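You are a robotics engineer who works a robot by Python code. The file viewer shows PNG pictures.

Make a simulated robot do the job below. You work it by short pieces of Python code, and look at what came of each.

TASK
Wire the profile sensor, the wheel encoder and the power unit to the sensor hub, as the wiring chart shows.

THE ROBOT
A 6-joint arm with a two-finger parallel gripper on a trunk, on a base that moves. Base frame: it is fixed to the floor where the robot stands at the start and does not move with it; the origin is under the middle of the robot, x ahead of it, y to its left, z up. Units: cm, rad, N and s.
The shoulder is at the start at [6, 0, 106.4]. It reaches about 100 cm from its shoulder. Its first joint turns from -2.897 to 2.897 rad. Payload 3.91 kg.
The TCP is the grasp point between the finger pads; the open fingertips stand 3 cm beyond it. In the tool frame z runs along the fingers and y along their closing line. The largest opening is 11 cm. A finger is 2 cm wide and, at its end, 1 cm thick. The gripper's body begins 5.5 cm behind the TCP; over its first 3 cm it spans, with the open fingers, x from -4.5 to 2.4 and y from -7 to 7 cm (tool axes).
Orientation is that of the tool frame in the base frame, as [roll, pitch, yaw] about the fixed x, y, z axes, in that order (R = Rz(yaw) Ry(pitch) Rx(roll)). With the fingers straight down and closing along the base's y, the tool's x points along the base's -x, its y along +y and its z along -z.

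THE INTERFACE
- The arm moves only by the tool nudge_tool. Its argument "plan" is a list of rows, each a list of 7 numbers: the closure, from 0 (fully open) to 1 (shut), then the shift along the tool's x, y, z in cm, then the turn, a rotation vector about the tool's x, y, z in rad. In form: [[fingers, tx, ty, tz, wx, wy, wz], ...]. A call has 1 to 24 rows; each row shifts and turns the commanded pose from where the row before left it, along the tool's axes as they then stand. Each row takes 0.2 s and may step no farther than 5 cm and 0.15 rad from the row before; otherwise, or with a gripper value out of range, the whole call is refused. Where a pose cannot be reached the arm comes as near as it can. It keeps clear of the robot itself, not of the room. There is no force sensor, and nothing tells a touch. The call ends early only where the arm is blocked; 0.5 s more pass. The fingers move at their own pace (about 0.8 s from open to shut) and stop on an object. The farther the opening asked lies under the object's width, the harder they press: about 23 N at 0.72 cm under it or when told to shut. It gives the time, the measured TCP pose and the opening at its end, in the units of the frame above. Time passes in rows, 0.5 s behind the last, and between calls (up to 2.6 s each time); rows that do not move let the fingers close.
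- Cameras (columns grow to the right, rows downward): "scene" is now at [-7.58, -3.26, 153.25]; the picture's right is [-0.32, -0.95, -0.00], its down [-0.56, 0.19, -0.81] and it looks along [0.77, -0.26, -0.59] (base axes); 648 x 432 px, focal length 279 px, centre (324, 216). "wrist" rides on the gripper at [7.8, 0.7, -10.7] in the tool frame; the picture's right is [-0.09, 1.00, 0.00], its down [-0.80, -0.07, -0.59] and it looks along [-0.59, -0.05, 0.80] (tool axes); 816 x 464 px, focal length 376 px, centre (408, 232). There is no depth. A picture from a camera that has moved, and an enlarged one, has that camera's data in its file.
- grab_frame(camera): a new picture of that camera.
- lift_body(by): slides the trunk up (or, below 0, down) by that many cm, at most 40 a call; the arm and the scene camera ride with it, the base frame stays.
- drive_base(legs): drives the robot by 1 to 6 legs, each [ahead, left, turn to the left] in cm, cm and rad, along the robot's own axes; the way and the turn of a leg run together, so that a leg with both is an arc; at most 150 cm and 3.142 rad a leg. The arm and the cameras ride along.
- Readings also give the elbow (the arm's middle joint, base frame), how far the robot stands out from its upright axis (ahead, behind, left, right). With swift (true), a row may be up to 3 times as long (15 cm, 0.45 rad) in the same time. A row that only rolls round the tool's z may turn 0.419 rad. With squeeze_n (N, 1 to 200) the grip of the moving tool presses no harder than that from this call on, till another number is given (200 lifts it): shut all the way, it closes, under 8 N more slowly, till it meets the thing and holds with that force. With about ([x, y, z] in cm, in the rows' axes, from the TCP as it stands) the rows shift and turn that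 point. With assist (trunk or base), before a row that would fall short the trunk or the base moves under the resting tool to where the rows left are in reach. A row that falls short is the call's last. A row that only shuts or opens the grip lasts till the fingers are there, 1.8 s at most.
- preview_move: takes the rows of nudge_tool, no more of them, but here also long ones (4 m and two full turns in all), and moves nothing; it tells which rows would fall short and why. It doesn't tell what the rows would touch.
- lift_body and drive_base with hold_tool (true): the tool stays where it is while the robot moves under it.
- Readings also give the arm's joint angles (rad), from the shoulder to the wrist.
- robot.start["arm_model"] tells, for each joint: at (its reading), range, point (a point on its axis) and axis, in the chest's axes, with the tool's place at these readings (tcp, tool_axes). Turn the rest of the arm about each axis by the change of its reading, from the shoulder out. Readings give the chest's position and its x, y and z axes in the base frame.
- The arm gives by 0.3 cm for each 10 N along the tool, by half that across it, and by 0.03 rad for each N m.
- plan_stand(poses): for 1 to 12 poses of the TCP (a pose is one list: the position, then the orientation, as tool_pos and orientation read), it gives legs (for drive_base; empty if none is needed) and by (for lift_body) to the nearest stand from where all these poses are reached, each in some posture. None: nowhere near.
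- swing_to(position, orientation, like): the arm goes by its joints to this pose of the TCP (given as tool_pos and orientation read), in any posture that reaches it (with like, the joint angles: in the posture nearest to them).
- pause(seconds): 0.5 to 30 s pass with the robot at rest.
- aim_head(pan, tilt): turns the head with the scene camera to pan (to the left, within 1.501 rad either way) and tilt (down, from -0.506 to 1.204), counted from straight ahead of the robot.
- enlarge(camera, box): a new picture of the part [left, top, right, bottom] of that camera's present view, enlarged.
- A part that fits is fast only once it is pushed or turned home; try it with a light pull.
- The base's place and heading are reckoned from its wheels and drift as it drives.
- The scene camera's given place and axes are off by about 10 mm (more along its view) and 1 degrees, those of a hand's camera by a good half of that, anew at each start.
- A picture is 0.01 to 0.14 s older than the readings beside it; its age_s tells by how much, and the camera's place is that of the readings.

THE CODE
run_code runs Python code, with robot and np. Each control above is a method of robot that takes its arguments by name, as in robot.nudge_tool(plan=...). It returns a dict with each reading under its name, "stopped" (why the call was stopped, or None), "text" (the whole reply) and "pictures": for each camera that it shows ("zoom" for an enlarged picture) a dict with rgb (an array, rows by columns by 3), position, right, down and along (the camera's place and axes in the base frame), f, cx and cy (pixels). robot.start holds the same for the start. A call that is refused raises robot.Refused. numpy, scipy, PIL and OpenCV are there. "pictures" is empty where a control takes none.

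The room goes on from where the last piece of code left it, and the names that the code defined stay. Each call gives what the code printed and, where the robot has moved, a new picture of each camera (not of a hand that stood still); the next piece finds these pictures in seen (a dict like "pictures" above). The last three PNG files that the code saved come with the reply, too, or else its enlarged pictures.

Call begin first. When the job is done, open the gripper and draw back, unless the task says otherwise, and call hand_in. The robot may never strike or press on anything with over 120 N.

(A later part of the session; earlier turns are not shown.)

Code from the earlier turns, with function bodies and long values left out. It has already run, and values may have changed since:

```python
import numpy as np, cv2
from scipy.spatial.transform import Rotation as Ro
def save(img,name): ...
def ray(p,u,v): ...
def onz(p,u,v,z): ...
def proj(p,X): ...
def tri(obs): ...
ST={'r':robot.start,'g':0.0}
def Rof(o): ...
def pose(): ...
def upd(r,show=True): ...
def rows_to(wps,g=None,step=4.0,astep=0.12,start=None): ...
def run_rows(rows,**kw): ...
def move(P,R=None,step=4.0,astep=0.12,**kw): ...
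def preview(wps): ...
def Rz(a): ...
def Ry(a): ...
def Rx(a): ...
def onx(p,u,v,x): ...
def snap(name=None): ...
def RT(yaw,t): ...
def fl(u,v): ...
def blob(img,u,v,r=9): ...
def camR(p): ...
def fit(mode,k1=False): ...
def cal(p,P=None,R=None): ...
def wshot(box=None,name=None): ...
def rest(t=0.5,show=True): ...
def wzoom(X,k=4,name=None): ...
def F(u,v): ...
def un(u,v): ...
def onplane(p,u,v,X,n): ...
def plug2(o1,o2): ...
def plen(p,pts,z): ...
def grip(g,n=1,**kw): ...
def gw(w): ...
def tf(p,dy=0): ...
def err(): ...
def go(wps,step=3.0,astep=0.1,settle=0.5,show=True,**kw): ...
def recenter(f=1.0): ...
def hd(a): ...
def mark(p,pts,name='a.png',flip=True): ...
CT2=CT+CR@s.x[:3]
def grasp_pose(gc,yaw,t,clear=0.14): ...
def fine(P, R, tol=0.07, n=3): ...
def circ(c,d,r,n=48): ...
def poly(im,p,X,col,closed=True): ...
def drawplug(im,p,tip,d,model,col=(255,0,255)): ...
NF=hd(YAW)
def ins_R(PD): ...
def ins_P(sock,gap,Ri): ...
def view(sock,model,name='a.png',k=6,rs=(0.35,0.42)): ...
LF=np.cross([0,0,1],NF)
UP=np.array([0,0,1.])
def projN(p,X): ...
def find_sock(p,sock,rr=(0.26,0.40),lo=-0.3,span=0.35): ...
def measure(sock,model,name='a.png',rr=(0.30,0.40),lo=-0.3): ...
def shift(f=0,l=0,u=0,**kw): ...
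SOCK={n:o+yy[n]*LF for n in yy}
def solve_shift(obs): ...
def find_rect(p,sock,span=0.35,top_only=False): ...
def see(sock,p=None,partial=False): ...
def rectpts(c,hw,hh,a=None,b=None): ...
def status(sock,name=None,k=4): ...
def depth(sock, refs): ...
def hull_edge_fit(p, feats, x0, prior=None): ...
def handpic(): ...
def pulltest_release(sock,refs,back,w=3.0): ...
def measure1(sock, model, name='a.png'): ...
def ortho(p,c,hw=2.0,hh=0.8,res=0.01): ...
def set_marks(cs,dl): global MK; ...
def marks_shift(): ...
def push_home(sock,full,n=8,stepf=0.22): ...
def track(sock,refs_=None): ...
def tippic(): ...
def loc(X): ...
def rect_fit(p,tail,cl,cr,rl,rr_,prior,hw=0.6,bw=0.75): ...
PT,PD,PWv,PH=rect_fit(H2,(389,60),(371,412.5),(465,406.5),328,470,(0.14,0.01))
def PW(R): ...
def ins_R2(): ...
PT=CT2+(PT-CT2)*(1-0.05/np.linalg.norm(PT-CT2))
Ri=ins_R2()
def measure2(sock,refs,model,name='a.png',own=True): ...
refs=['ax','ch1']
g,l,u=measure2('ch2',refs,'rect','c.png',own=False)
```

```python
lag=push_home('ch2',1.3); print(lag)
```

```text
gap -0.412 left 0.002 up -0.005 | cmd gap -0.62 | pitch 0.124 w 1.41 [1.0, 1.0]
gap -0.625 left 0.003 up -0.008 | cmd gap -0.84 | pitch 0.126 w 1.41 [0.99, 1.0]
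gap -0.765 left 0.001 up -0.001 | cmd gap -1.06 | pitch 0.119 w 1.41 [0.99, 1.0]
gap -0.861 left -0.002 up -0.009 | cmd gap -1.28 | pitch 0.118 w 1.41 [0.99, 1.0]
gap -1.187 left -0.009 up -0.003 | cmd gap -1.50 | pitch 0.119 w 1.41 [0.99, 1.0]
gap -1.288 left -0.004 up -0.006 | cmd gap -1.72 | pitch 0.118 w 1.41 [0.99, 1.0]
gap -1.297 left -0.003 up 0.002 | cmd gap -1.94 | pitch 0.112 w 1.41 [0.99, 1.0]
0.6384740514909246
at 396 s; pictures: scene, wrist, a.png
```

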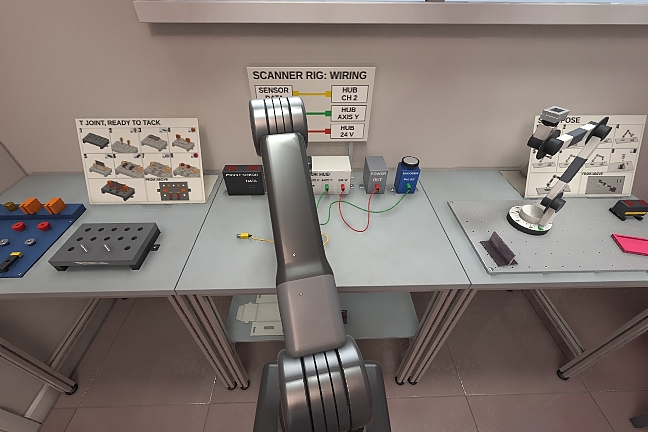

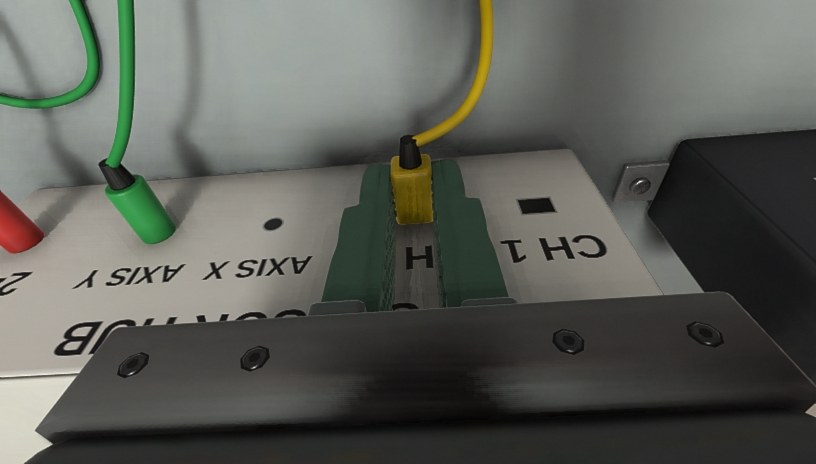

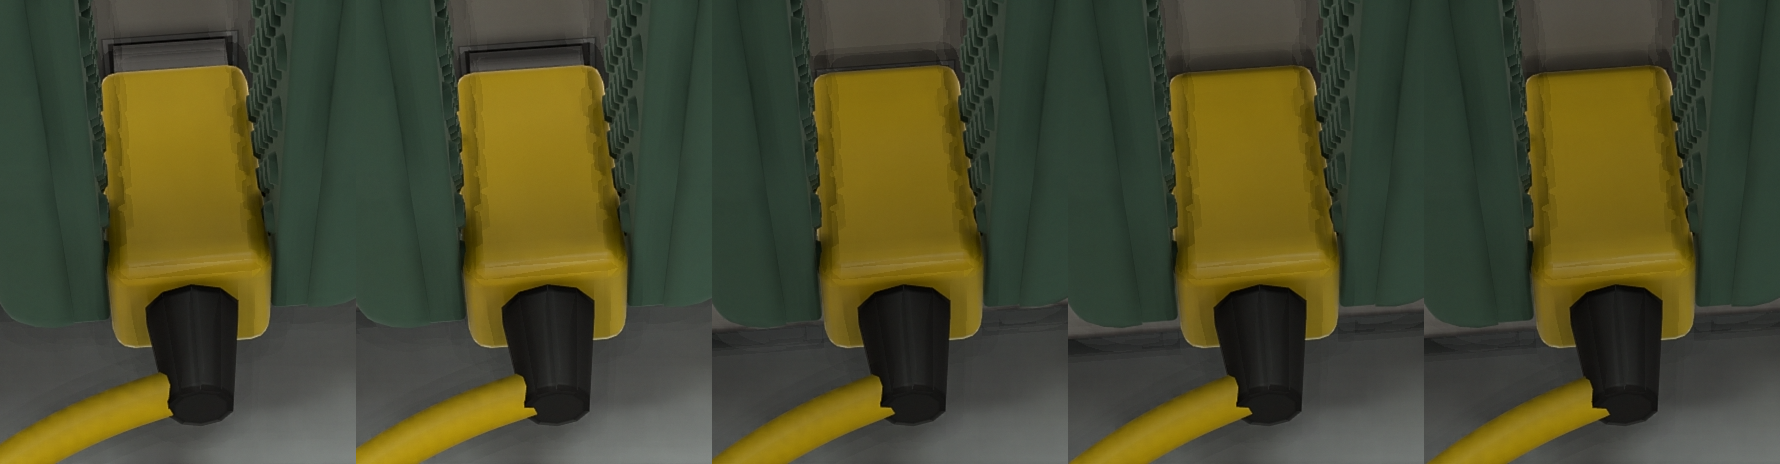

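```python
pulltest_release('ch2',None,0.55,w=3.2)
go([([74,-16,102],RT(0.2,0.1)),([66,-10,97],RT(0.05,0.3))])
E1=wshot(); E1z=wzoom([68.3,-9.3,86.8],4,'b.png')
go([([68.3,-10.5,95],RT(1.6,0.0))])
E2=wshot(); E2z=wzoom([68.3,-9.3,86.8],4,'c.png')
```

```text
gap -1.301 left -0.003 up -0.002 | cmd gap -1.39 | pitch 0.125 w 1.41 [0.99, 1.0]
gap -1.290 left -0.004 up -0.016 | cmd gap -1.21 | pitch 0.13 w 1.41 [0.99, 1.0]
gap -1.292 left -0.002 up -0.008 | cmd gap -1.66 | pitch 0.118 w 1.41 [0.99, 1.0]
gap -1.297 left -0.006 up -0.003 | cmd gap -1.44 | pitch 0.125 w 1.41 [0.99, 1.0]
t 400.6 pos [90.03, -24.99, 93.19] ori [3.137, 0.133, -3.094] w 3.21 q [-0.23, 1.101, 0.0, 0.815, -0.026, 1.094, 0.209] stopped None
pos [84.93, -25.11, 100.13] w 3.21 err [-0.06   0.155 -0.086] [-0.001 -0.004 -0.003] q [-0.248, 0.911, 0.0, 0.986, -0.028, 1.114, 0.229]
pos [66.02, -9.9, 97.14] w 3.21 err [0.02 0.1  0.14] [ 0.003 -0.001  0.   ] q [-0.67, 0.672, 0.0, 1.634, -0.307, 0.613, 0.869]
pos [68.18, -10.55, 94.93] w 3.21 err [-0.12 -0.05 -0.07] [-0.002 -0.005 -0.004] q [-0.578, 0.805, 0.0, 1.36, -0.005, 0.974, -0.998]
at 410 s; pictures: scene, wrist, a.png, b.png, c.png
```

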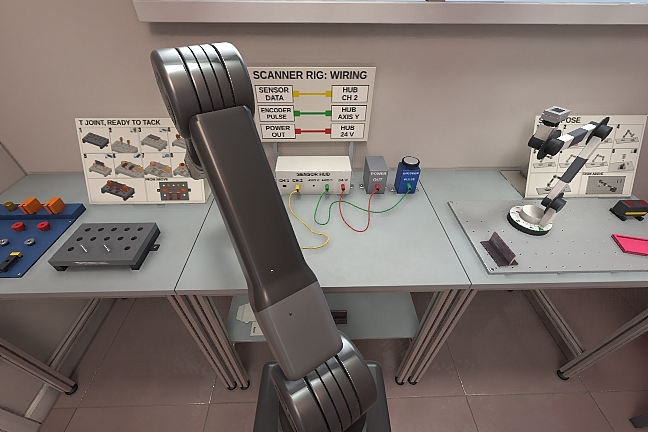

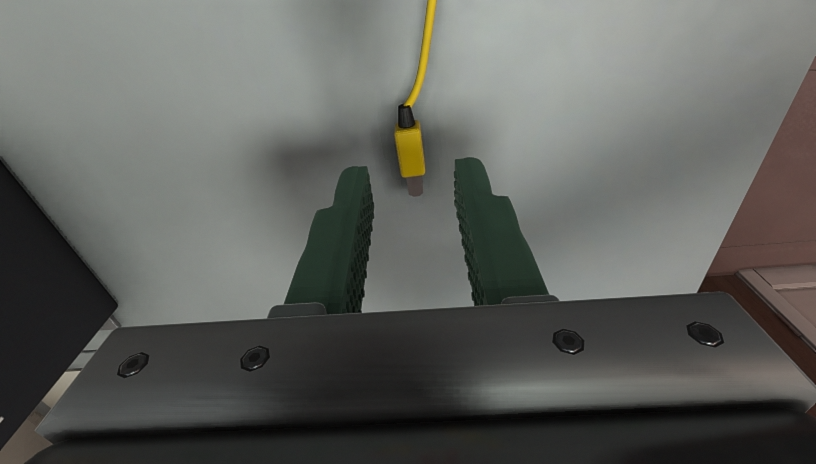

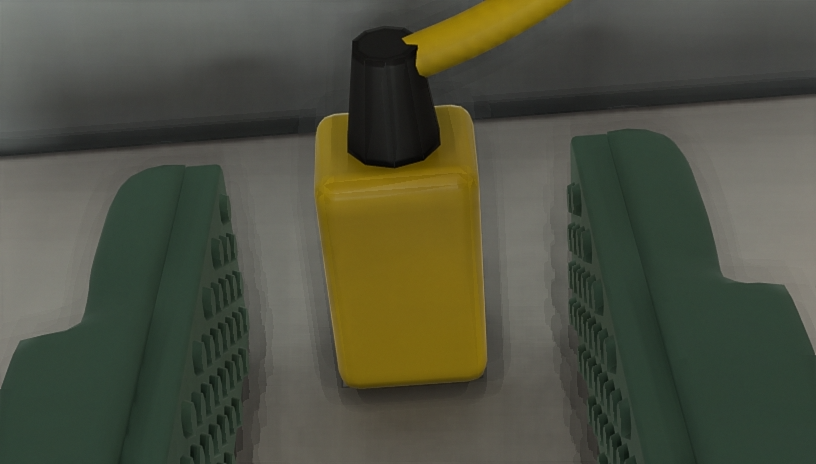

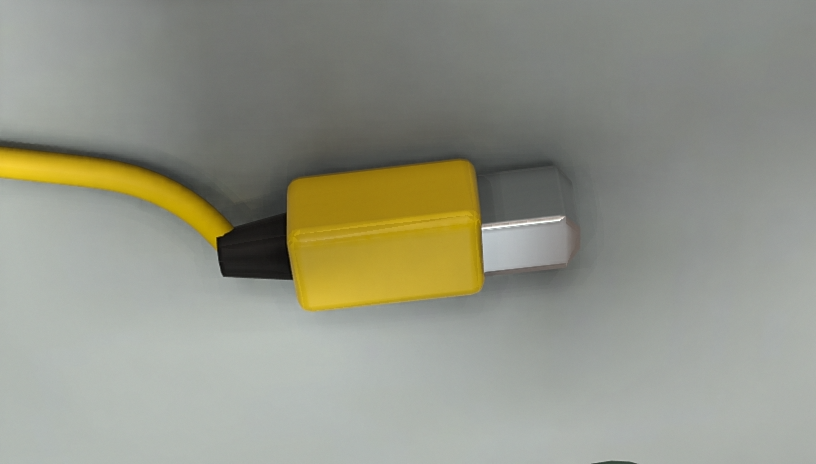

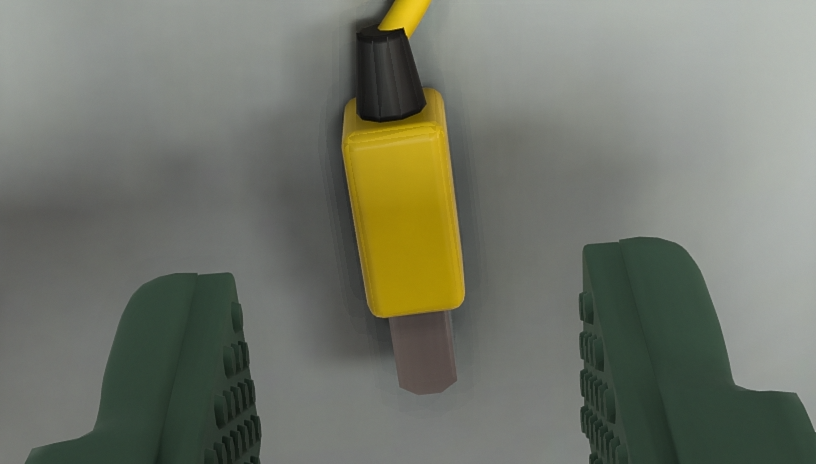

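```python
a,e1=tri([(E1z,566,217),(E2z,456,380)]);b,e2=tri([(E1z,569,263),(E2z,399,386)]);tl,e3=tri([(E1z,220,257),(E2z,381,35)])
print(a,b,tl,e1,e2,e3,np.linalg.norm(a-b))
m=(a+b)/2; d=m-[0,0,0.59]-tl; print('len',np.linalg.norm(d),d/np.linalg.norm(d)); d/=np.linalg.norm(d)
yw=np.arctan2(d[1],d[0]); gc=tl+2.55*d; print(gc,yw)
Rg=RT(yw,0); ey=Rg[:,1]
grip(gw(5.0))
P0=gc-Rg@np.array([0.15,0,0])-1.35*ey; P0[2]=90.05
go([(P0+[0,0,2],Rg)],step=1.5); fine(P0+[0,0,2],Rg,tol=0.1,n=1)
C,Rc=ST['C']; go([(C-[0,0,2],Rc)],step=0.7)
YQ=wshot([280,100,552,255],'a.png')
```

```text
[67.779 -7.276 87.329] [68.569 -7.163 87.226] [ 68.508 -11.92   86.856] [0.04, 0.04] [0.04, 0.04] [0.03, 0.03] 0.8053834106307954
len 4.715474082610081 [-0.071  0.997 -0.036]
[68.327 -9.378 86.765] 1.6416760905495384
t 410.9 pos [68.18, -10.56, 94.94] ori [-3.137, -0.004, -1.546] w 5.0 q [-0.579, 0.805, 0.0, 1.36, -0.005, 0.976, -0.998] stopped None
pos [69.62, -9.15, 91.82] w 5.0 err [-0.043 -0.017 -0.23 ] [ 0.002  0.003 -0.002] q [-0.581, 0.885, 0.0, 1.309, 0.002, 0.948, -1.044]
fine [69.75 -9.26 92.04] [ 0.087 -0.127 -0.01 ] [ 0.002  0.003 -0.002]
pos [69.61, -9.09, 90.19] w 5.0 err [-0.088  0.029 -0.044] [-0.002 -0.003 -0.004] q [-0.583, 0.913, 0.0, 1.312, -0.003, 0.909, -1.037]
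at 415 s; pictures: scene, wrist, a.png
```

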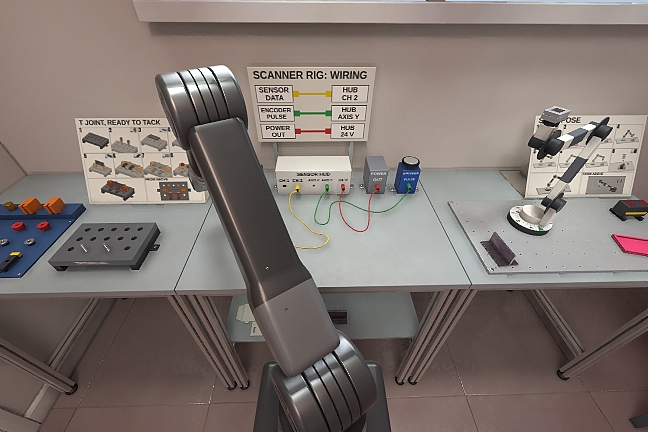

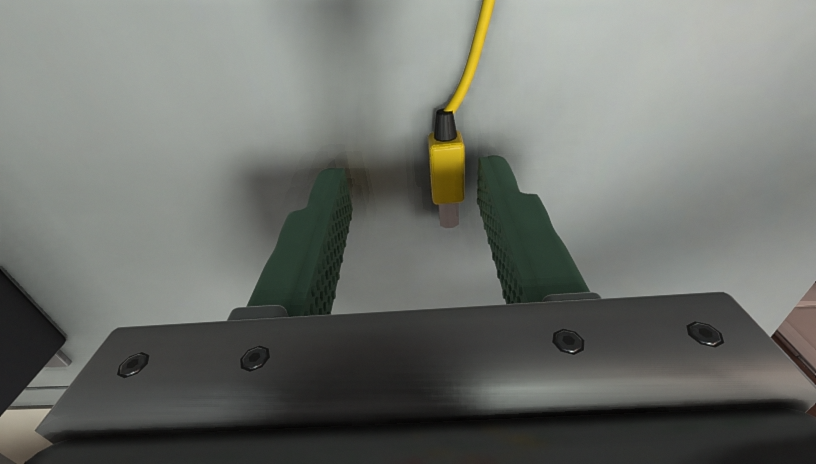

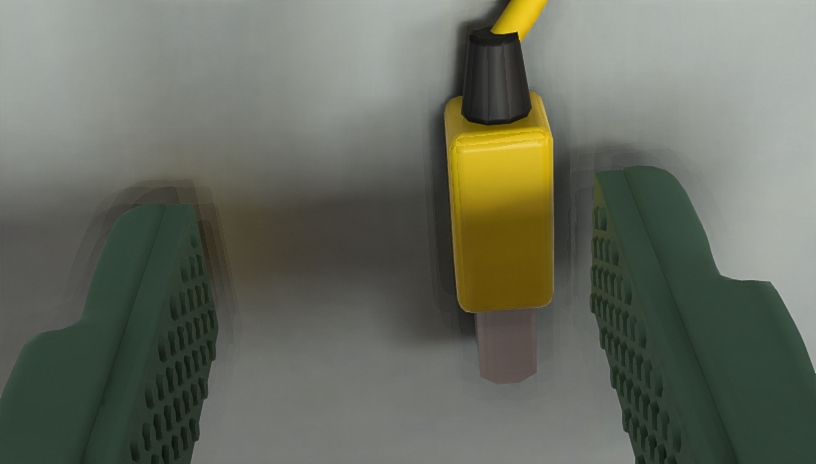

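```python
C,Rc=ST['C']; C0=C-[0,0,0.15]
def arc(pts): return go([(C0-l_*ey+[0,0,u_],Rc) for l_,u_ in pts],step=0.15)
arc([(0.5,0.08),(0.76,0.3),(1.06,0.46)])
wshot([280,100,552,255],'a.png')
arc([(1.42,0.58),(1.85,0.6)])
wshot([280,100,552,255],'b.png')
```

```text
pos [70.69, -9.2, 90.66] w 5.0 err [-0.065 -0.156  0.116] [-0.002 -0.003 -0.004] q [-0.572, 0.922, 0.0, 1.279, -0.003, 0.935, -1.049]
pos [71.45, -9.01, 90.74] w 5.0 err [-0.093 -0.022  0.056] [-0.002 -0.003 -0.004] q [-0.567, 0.93, 0.0, 1.253, -0.003, 0.951, -1.052]
at 419 s; pictures: scene, wrist, a.png, b.png
```

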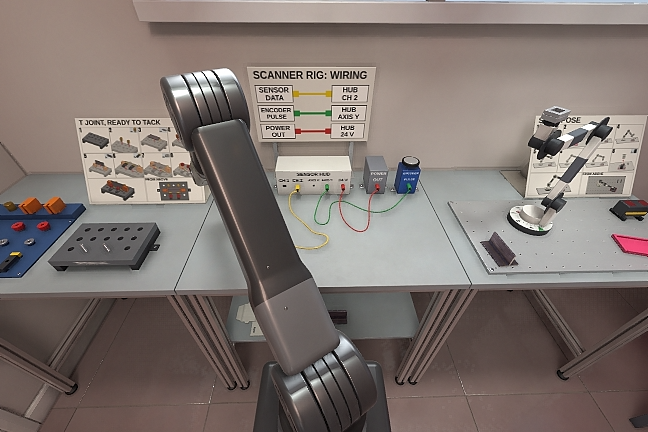

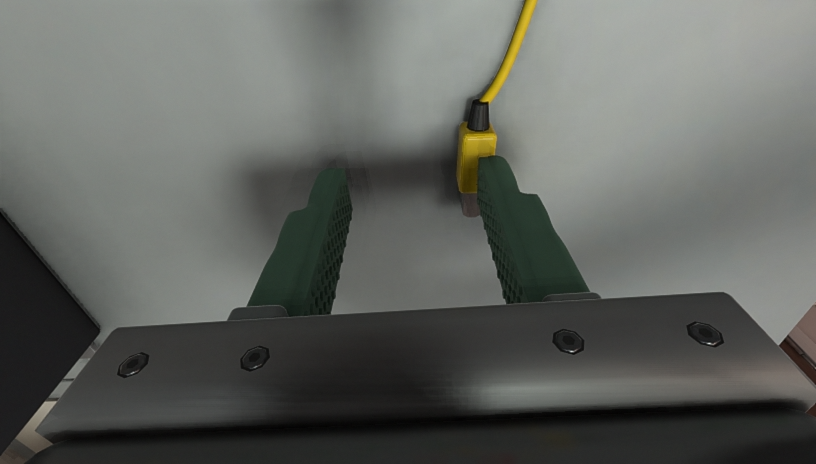

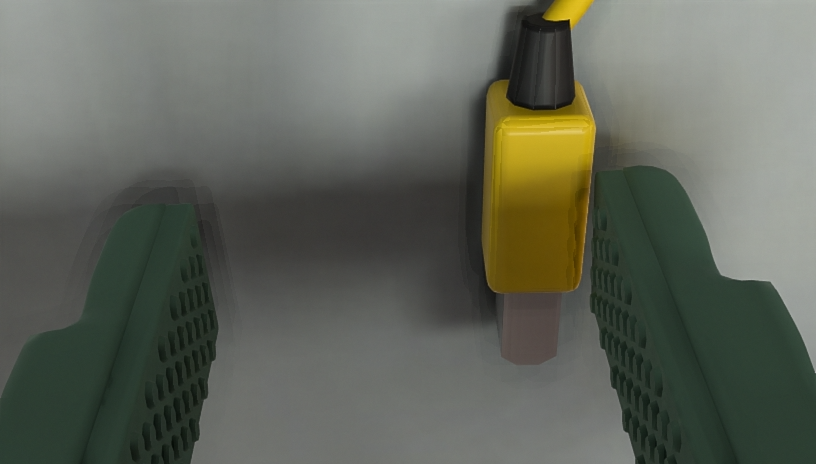

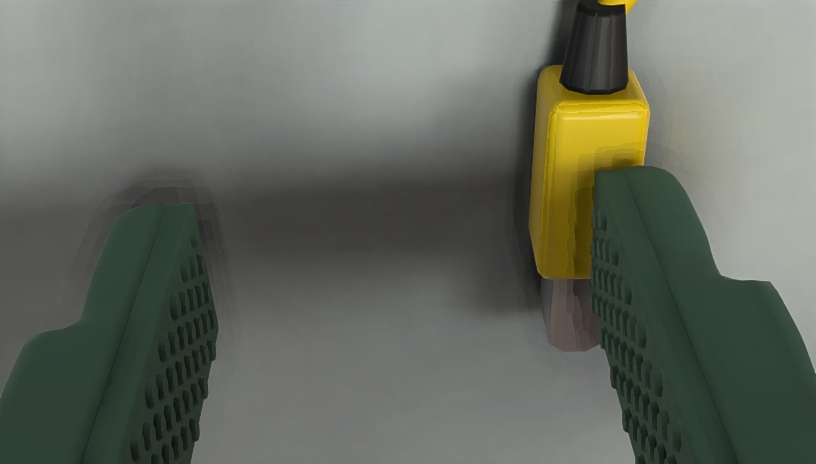

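```python
go([(C0-1.85*ey+[0,0,1.2],Rc),(C0+[0,0,1.2],Rc)],step=0.6,show=False,settle=0)
C0=C0-[0,0,0.35]
go([(C0,Rc)],step=0.5)
wshot([280,100,552,255],'a.png')
arc([(0.5,0.05),(0.8,0.22),(1.15,0.38)])
wshot([280,100,552,255],'b.png')
arc([(1.5,0.5),(1.9,0.55)])
wshot([280,100,552,255],'c.png')
```

```text
pos [69.71, -9.16, 89.64] w 5.0 err [ 0.012 -0.041 -0.094] [-0.002 -0.003 -0.004] q [-0.583, 0.92, 0.0, 1.318, -0.003, 0.899, -1.037]
pos [70.95, -9.08, 90.05] w 5.0 err [ 0.105 -0.042 -0.064] [-0.002 -0.003 -0.004] q [-0.571, 0.932, 0.0, 1.276, -0.003, 0.927, -1.049]
pos [71.68, -9.03, 90.23] w 5.0 err [ 0.087 -0.045 -0.054] [-0.002 -0.003 -0.004] q [-0.565, 0.941, 0.0, 1.25, -0.003, 0.946, -1.054]
at 428 s; pictures: scene, wrist, a.png, b.png, c.png
```

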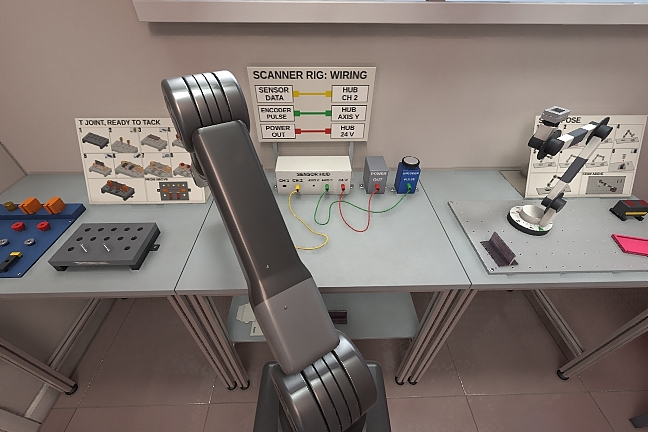

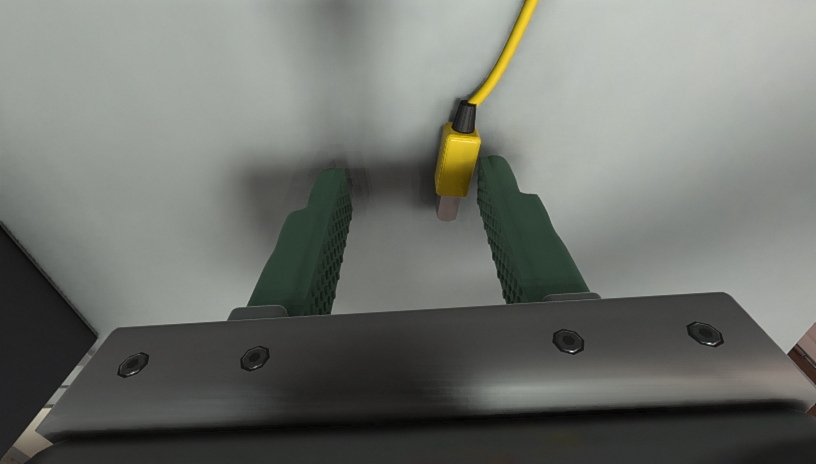

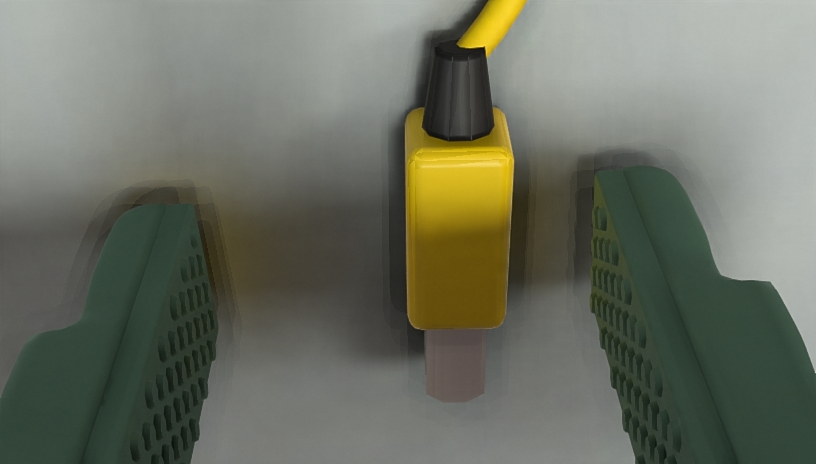

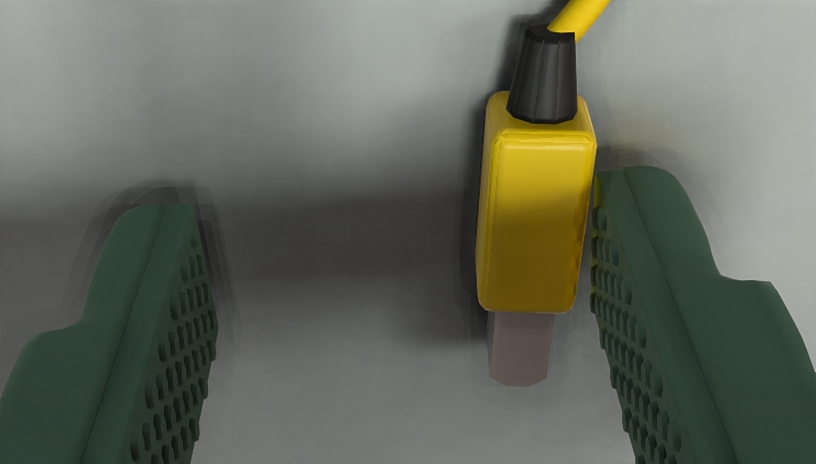

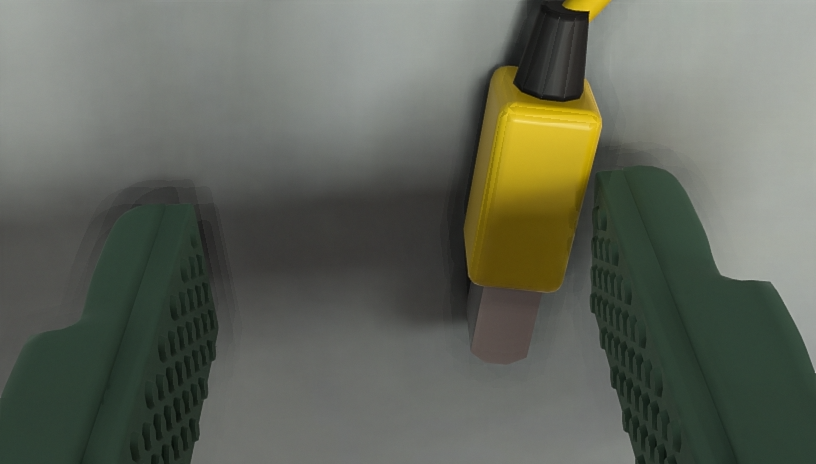

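```python
C,Rc=ST['C']
go([(C+0.3*ey,Rc),(C+0.3*ey+[0,0,2.2],Rc),(C+1.2*ey+[0,0,2.4],Rc)],step=0.6)
YQ=wshot([280,70,552,225],'a.png')
```

```text
pos [70.34, -9.1, 92.59] w 5.0 err [-0.056 -0.03  -0.094] [-0.002 -0.003 -0.004] q [-0.576, 0.885, 0.0, 1.281, -0.003, 0.97, -1.044]
at 430 s; pictures: scene, wrist, a.png
```

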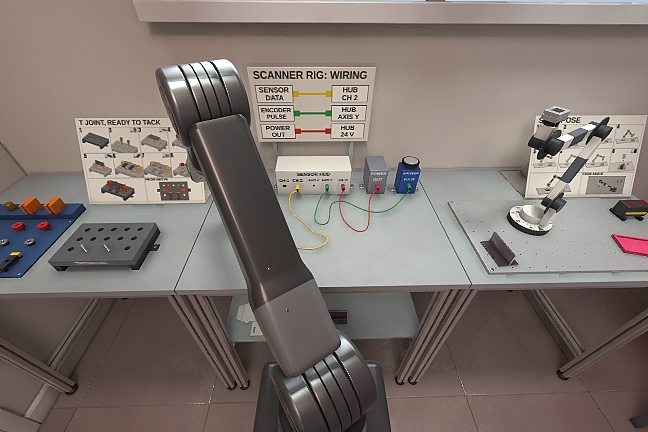

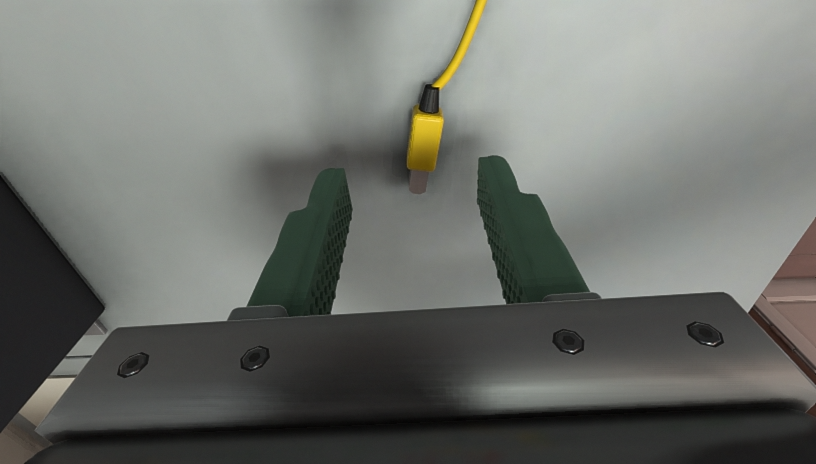

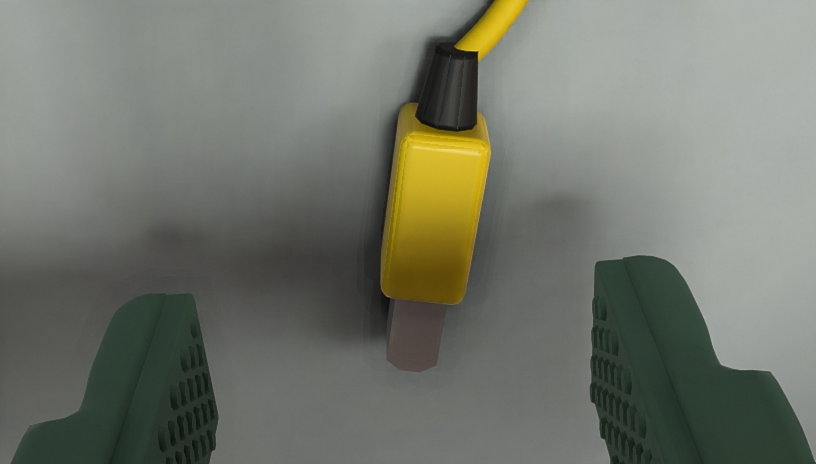

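```python
tl=onz(YQ,457,50,86.87); m=onz(YQ,411.5,362,87.27); d=m-tl; d[2]=0; print(tl,m,np.linalg.norm(d)); d/=np.linalg.norm(d)
yw=np.arctan2(d[1],d[0]); gc=tl+2.0*d
Rc=RT(yw,0); ey=-Rc[:,1]
C0=gc-Rc@np.array([0.15,0,0])-1.35*ey; C0[2]=89.85
go([(C0+[0,0,2.5],Rc)],step=1,show=False); go([(C0,Rc)],step=0.6)
wshot([280,100,552,255],'a.png')
arc([(0.5,0.05),(0.8,0.25),(1.15,0.42)])
wshot([280,100,552,255],'b.png')
arc([(1.5,0.54),(1.9,0.58)])
wshot([280,100,552,255],'c.png')
```

```text
[ 69.502 -12.083  86.87 ] [70.141 -7.391 87.27 ] 4.735916573213103
pos [68.35, -9.79, 89.8] w 5.0 err [-0.104 -0.019 -0.05 ] [-0.004 -0.003  0.004] q [-0.586, 0.899, 0.0, 1.361, -0.005, 0.88, -0.829]
pos [67.28, -9.64, 90.21] w 5.0 err [-0.035 -0.024 -0.06 ] [-0.004 -0.003  0.004] q [-0.602, 0.876, 0.0, 1.395, -0.005, 0.869, -0.815]
pos [66.73, -9.52, 90.37] w 5.0 err [ 0.158 -0.005 -0.06 ] [-0.004 -0.003  0.004] q [-0.609, 0.866, 0.0, 1.412, -0.007, 0.864, -0.808]
at 438 s; pictures: scene, wrist, a.png, b.png, c.png
```

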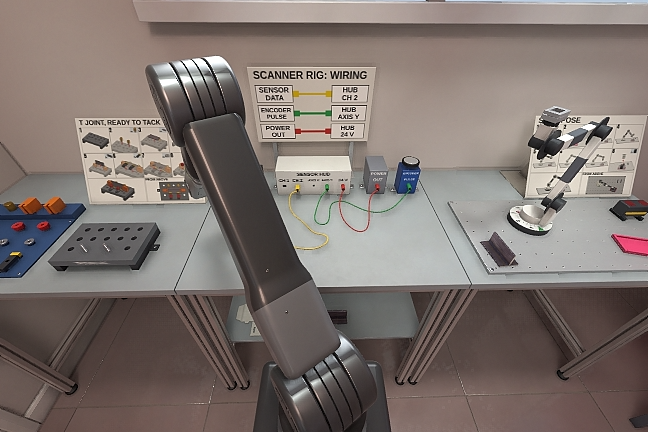

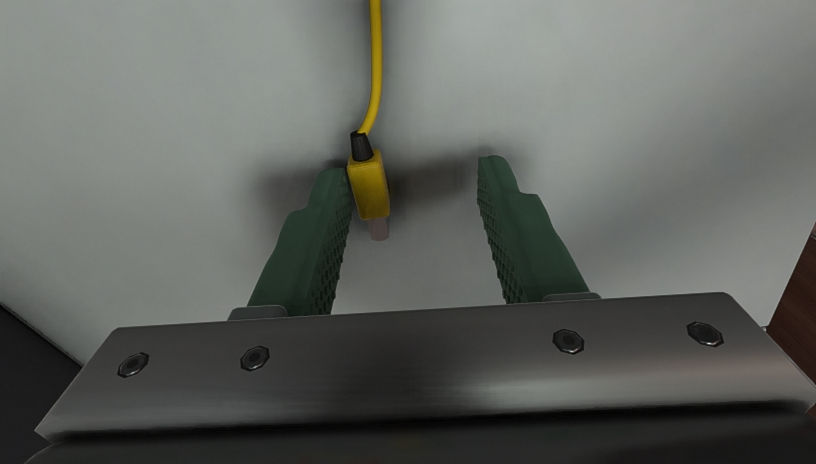

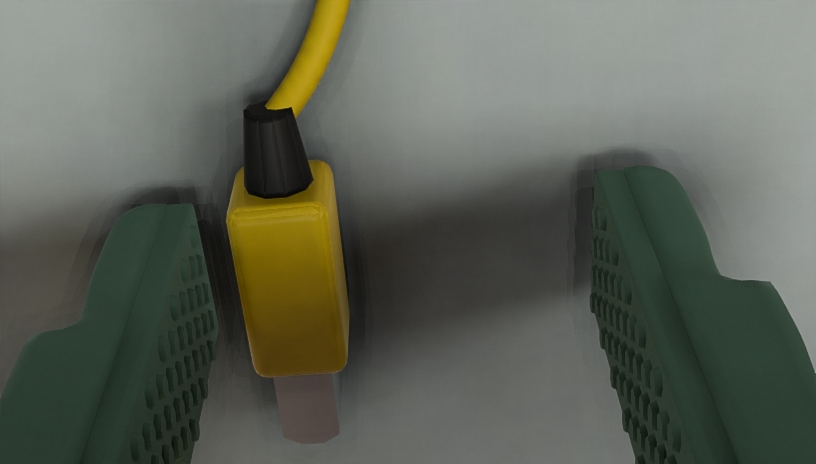

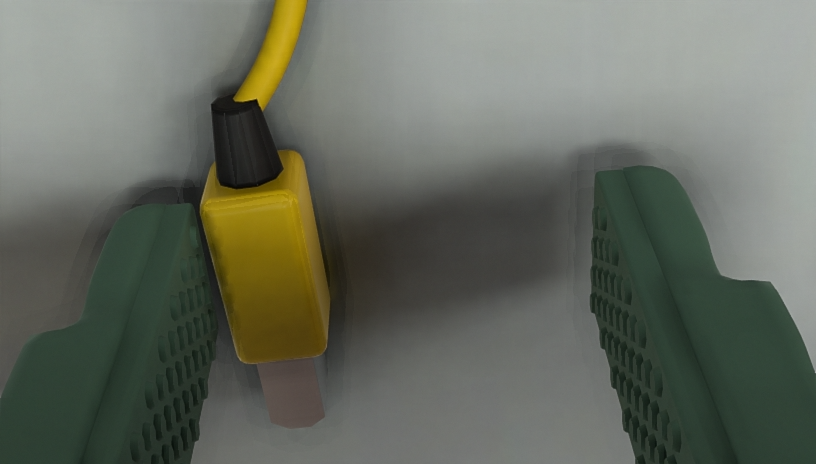

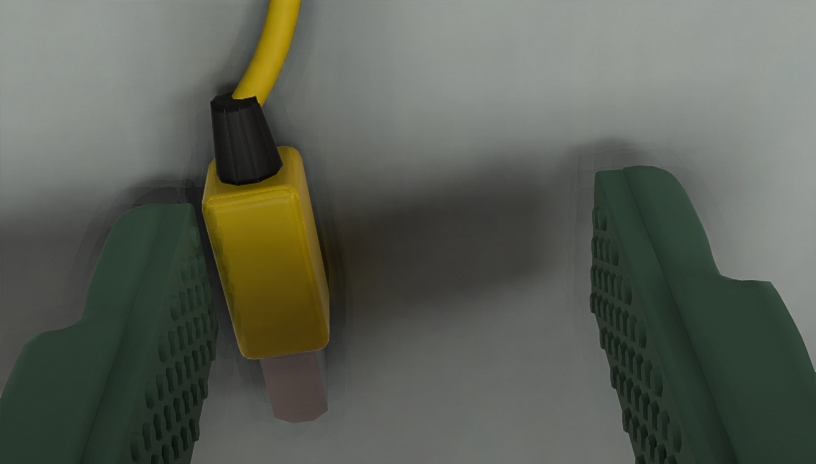

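```python
C,Rc=ST['C']
go([(C-0.3*ey,Rc),(C-0.3*ey+[0,0,1.8],Rc),(C-1.7*ey+[0,0,1.8],Rc)],step=0.6)
YQ=wshot([312,105,516,221],'a.png')
```

```text
pos [65.01, -9.21, 92.14] w 5.0 err [ 0.123  0.075 -0.09 ] [-0.004 -0.003  0.004] q [-0.632, 0.815, 0.0, 1.449, -0.005, 0.876, -0.784]
at 440 s; pictures: scene, wrist, a.png
```

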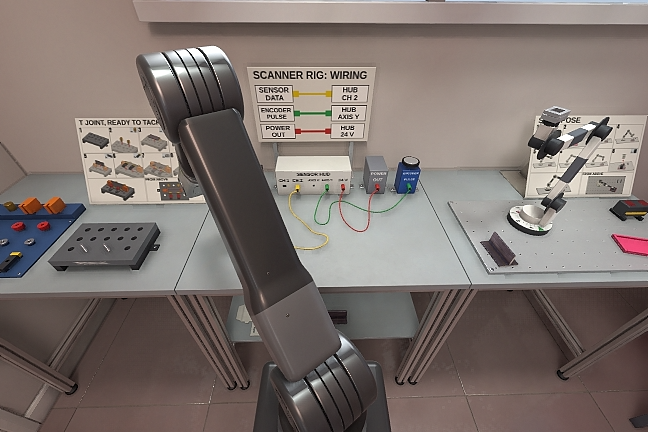

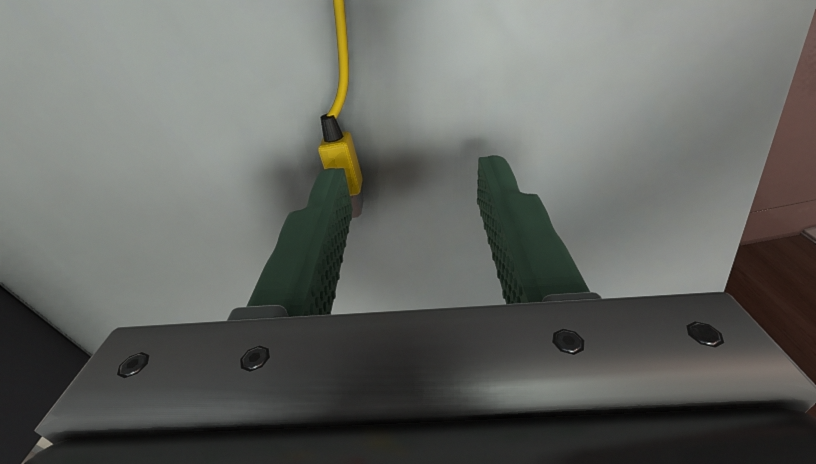

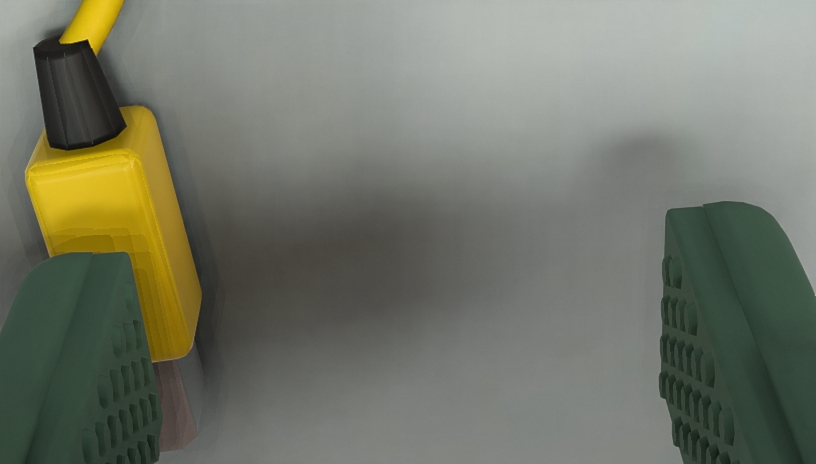

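```python
C,Rc=ST['C']
go([(C+2.9*ey,Rc)],step=1)
YQ=wshot([312,105,516,221],'a.png')
grip(gw(1.75))
```

```text
pos [67.71, -9.6, 92.22] w 5.0 err [-0.051  0.076 -0.01 ] [-0.004 -0.003  0.004] q [-0.595, 0.846, 0.0, 1.372, -0.005, 0.922, -0.82]
t 442.3 pos [67.87, -9.7, 92.39] ori [3.14, 0.003, -1.704] w 1.79 q [-0.592, 0.846, 0.0, 1.37, 0.003, 0.92, -0.831] stopped None
at 442 s; pictures: scene, wrist, a.png
```

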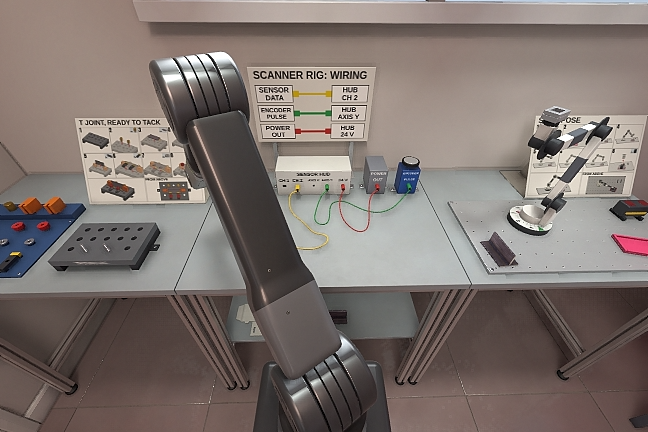

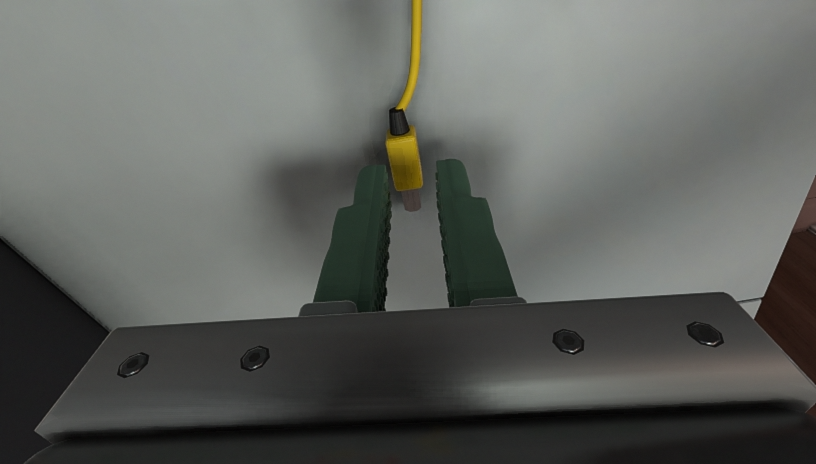

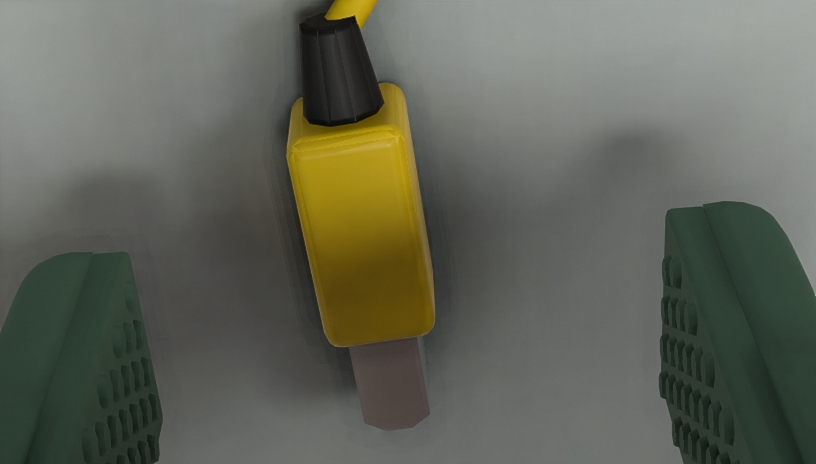

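```python
tl=onz(YQ,328,22,86.87); m=onz(YQ,396,417,87.27); d=m-tl; d[2]=0; print(tl,m,np.linalg.norm(d)); d/=np.linalg.norm(d)
yw=np.arctan2(d[1],d[0]); gc=tl+2.3*d; print(yw)
Rc=RT(yw,0); ey=Rc[:,1]
C0=gc-Rc@np.array([0.15,0,0])+[0.03,-0.05,0]; C0[2]=89.7
grip(gw(2.6))
go([(C0+[0,0,2.3],Rc)],step=1,show=False); go([(C0,Rc)],step=0.6)
grip(1.0); rest(); i1=wshot([312,115,516,231+20])
grip(gw(1.8)); i2=wshot([312,115,516,231+20])
go([(C0+[0,0,1.15],Rc),(C0+0.57*ey+[0,0,1.15],Rc)],step=0.3)
i3=wshot([312,115,516,231+20])
save(np.hstack([i['rgb'][:,200:-200] for i in(i1,i2,i3)]),'a.png')
```

```text
[ 68.019 -11.865  86.87 ] [68.303 -7.171 87.27 ] 4.702398237430963
1.5105376085857625
t 443.1 pos [67.86, -9.71, 92.4] ori [3.14, 0.001, -1.704] w 2.61 q [-0.592, 0.848, 0.0, 1.37, 0.002, 0.922, -0.829] stopped None
pos [68.19, -9.51, 89.61] w 2.61 err [-0.007 -0.041 -0.09 ] [ 0.001  0.002 -0.005] q [-0.59, 0.897, 0.0, 1.367, 0.002, 0.878, -0.899]
t 446.7 pos [68.24, -9.52, 89.57] ori [3.14, 0.0, -1.624] w 1.21 q [-0.59, 0.899, 0.0, 1.365, 0.002, 0.88, -0.908] stopped None
t 447.2 pos [68.24, -9.52, 89.57] ori [3.14, 0.0, -1.624] w 1.21 q [-0.59, 0.899, 0.0, 1.363, 0.002, 0.88, -0.908] stopped None
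t 448.0 pos [68.2, -9.53, 89.58] ori [-3.136, 0.0, -1.628] w 1.81 q [-0.592, 0.895, 0.0, 1.37, -0.005, 0.869, -0.901] stopped None
pos [67.62, -9.5, 90.88] w 1.81 err [-0.008 -0.065  0.03 ] [-0.    -0.006  0.003] q [-0.599, 0.871, 0.0, 1.381, -0.005, 0.883, -0.895]
at 450 s; pictures: scene, wrist, a.png
```

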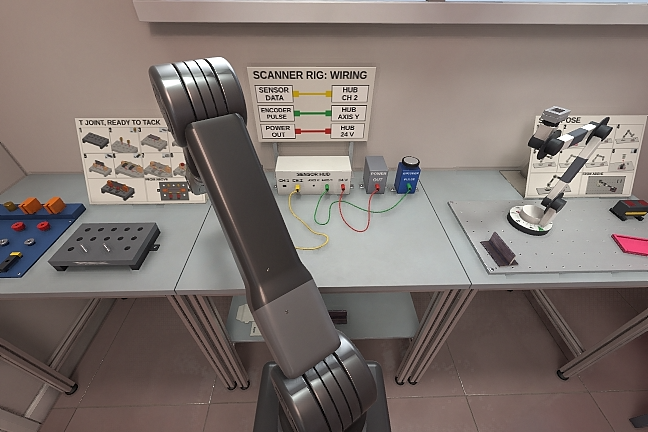

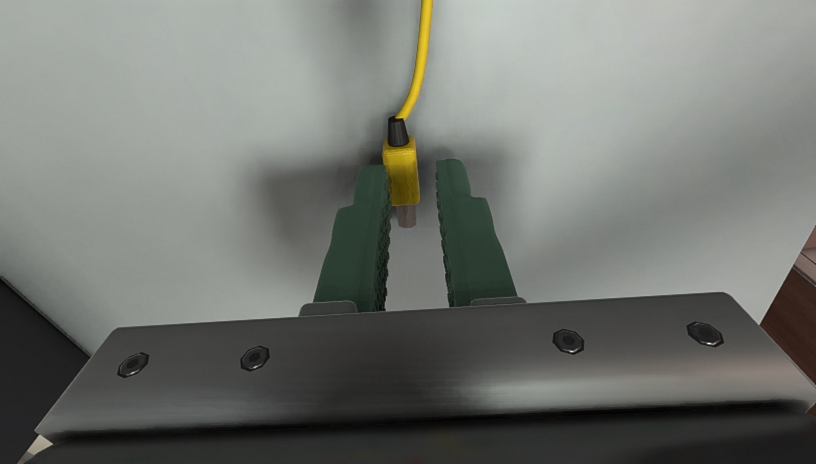

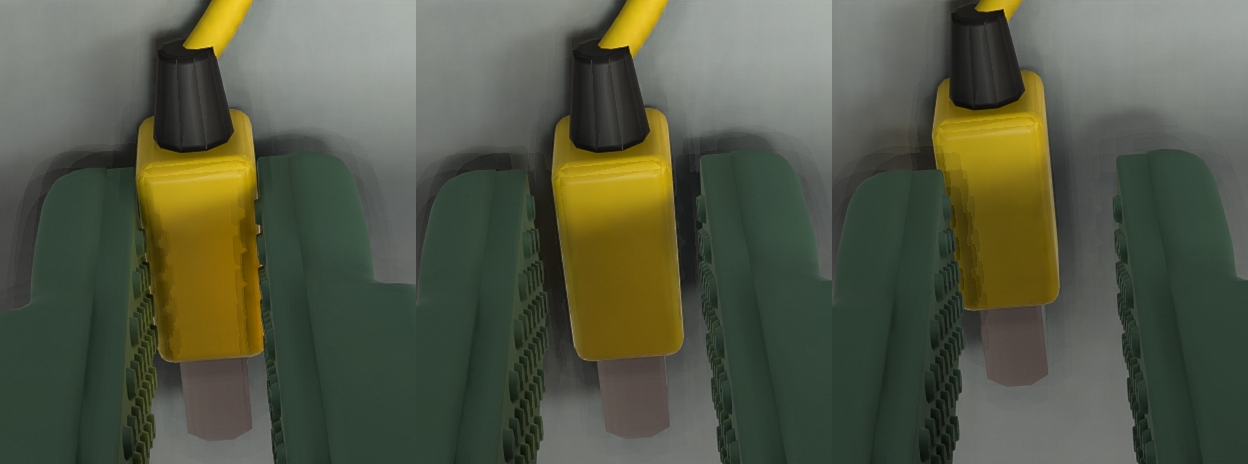

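```python
B0=C0+0.70*ey; B0[2]=90.45
def pic(): return wshot([312,115,516,251])['rgb'][:,200:-200]
def path(pts,step=0.1): return go([(B0-l_*ey+[0,0,u_],Rc) for l_,u_ in pts],step=step)
path([(0,0.4),(0,0)]); i1=pic()
path([(0.3,0.02)]); i2=pic()
path([(0.55,0.0)]); i3=pic()
save(np.hstack([i1,i2,i3]),'a.png')
```

```text
pos [67.42, -9.45, 90.51] w 1.81 err [-0.078 -0.023  0.06 ] [-0.    -0.006  0.003] q [-0.6, 0.874, 0.0, 1.388, -0.005, 0.874, -0.892]
pos [67.78, -9.54, 90.58] w 1.8 err [-0.018 -0.095  0.11 ] [-0.    -0.007  0.003] q [-0.597, 0.878, 0.0, 1.379, -0.005, 0.88, -0.895]
pos [67.96, -9.63, 90.53] w 1.8 err [-0.087 -0.17   0.08 ] [-0.    -0.007  0.001] q [-0.595, 0.881, 0.0, 1.372, -0.005, 0.883, -0.899]
at 455 s; pictures: scene, wrist, a.png
```

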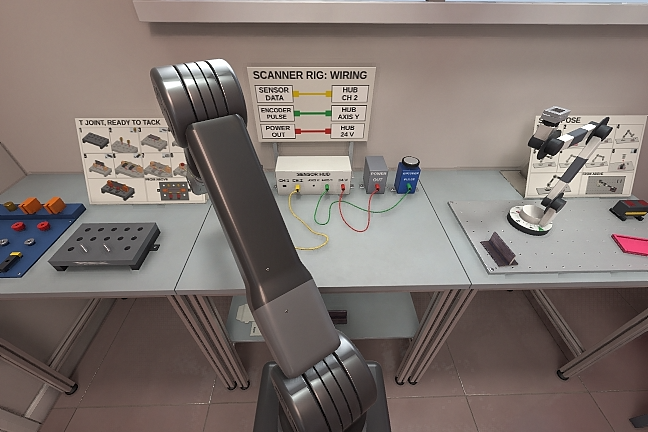

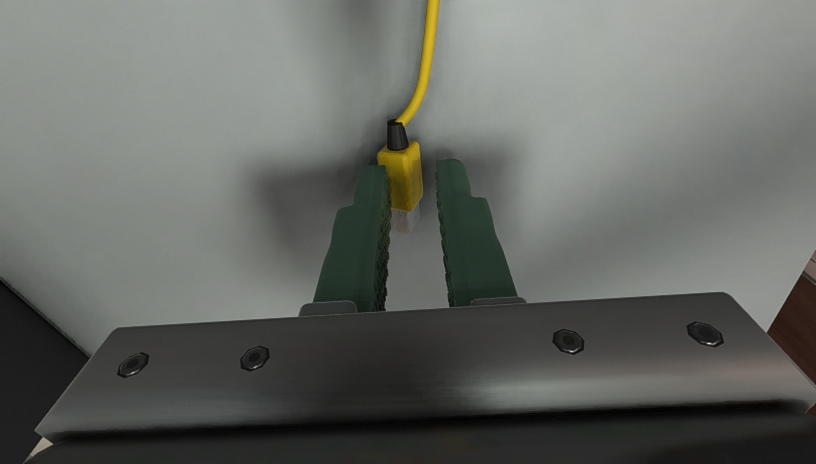

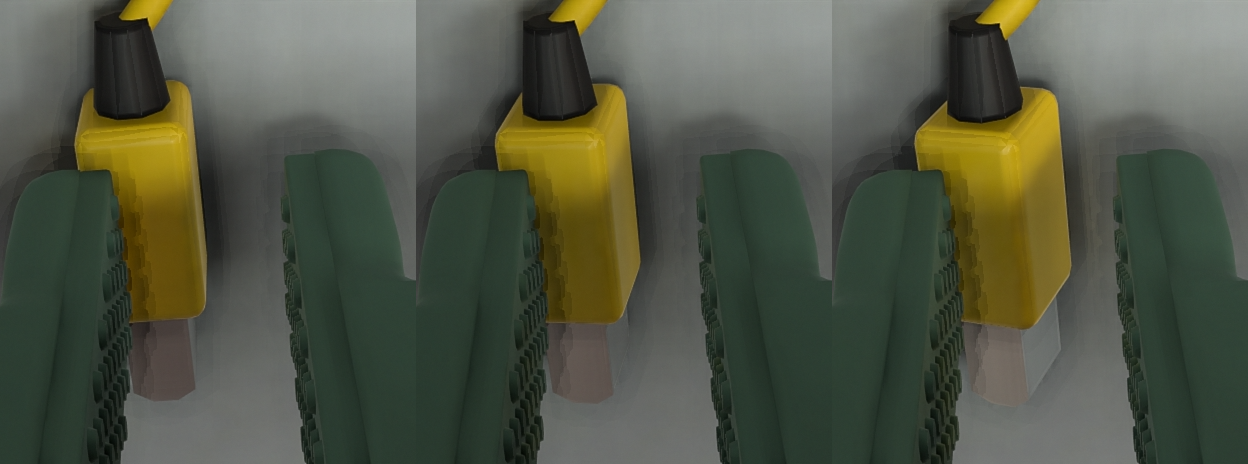

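```python
path([(0.85,-0.06)]); i1=pic()
path([(1.15,-0.18)]); i2=pic()
path([(1.4,-0.32)]); i3=pic()
save(np.hstack([i1,i2,i3]),'a.png')
```

```text
pos [68.44, -9.5, 90.4] w 1.81 err [ 0.093 -0.022  0.01 ] [-0.    -0.007  0.003] q [-0.592, 0.885, 0.0, 1.363, -0.005, 0.887, -0.902]
pos [68.68, -9.46, 90.24] w 1.79 err [ 0.034  0.036 -0.03 ] [-0.    -0.006  0.006] q [-0.59, 0.895, 0.0, 1.353, -0.005, 0.888, -0.904]
pos [68.79, -9.55, 89.95] w 1.79 err [-0.106 -0.039 -0.18 ] [-0.    -0.006  0.006] q [-0.585, 0.899, 0.0, 1.349, -0.005, 0.887, -0.909]
at 460 s; pictures: scene, wrist, a.png
```

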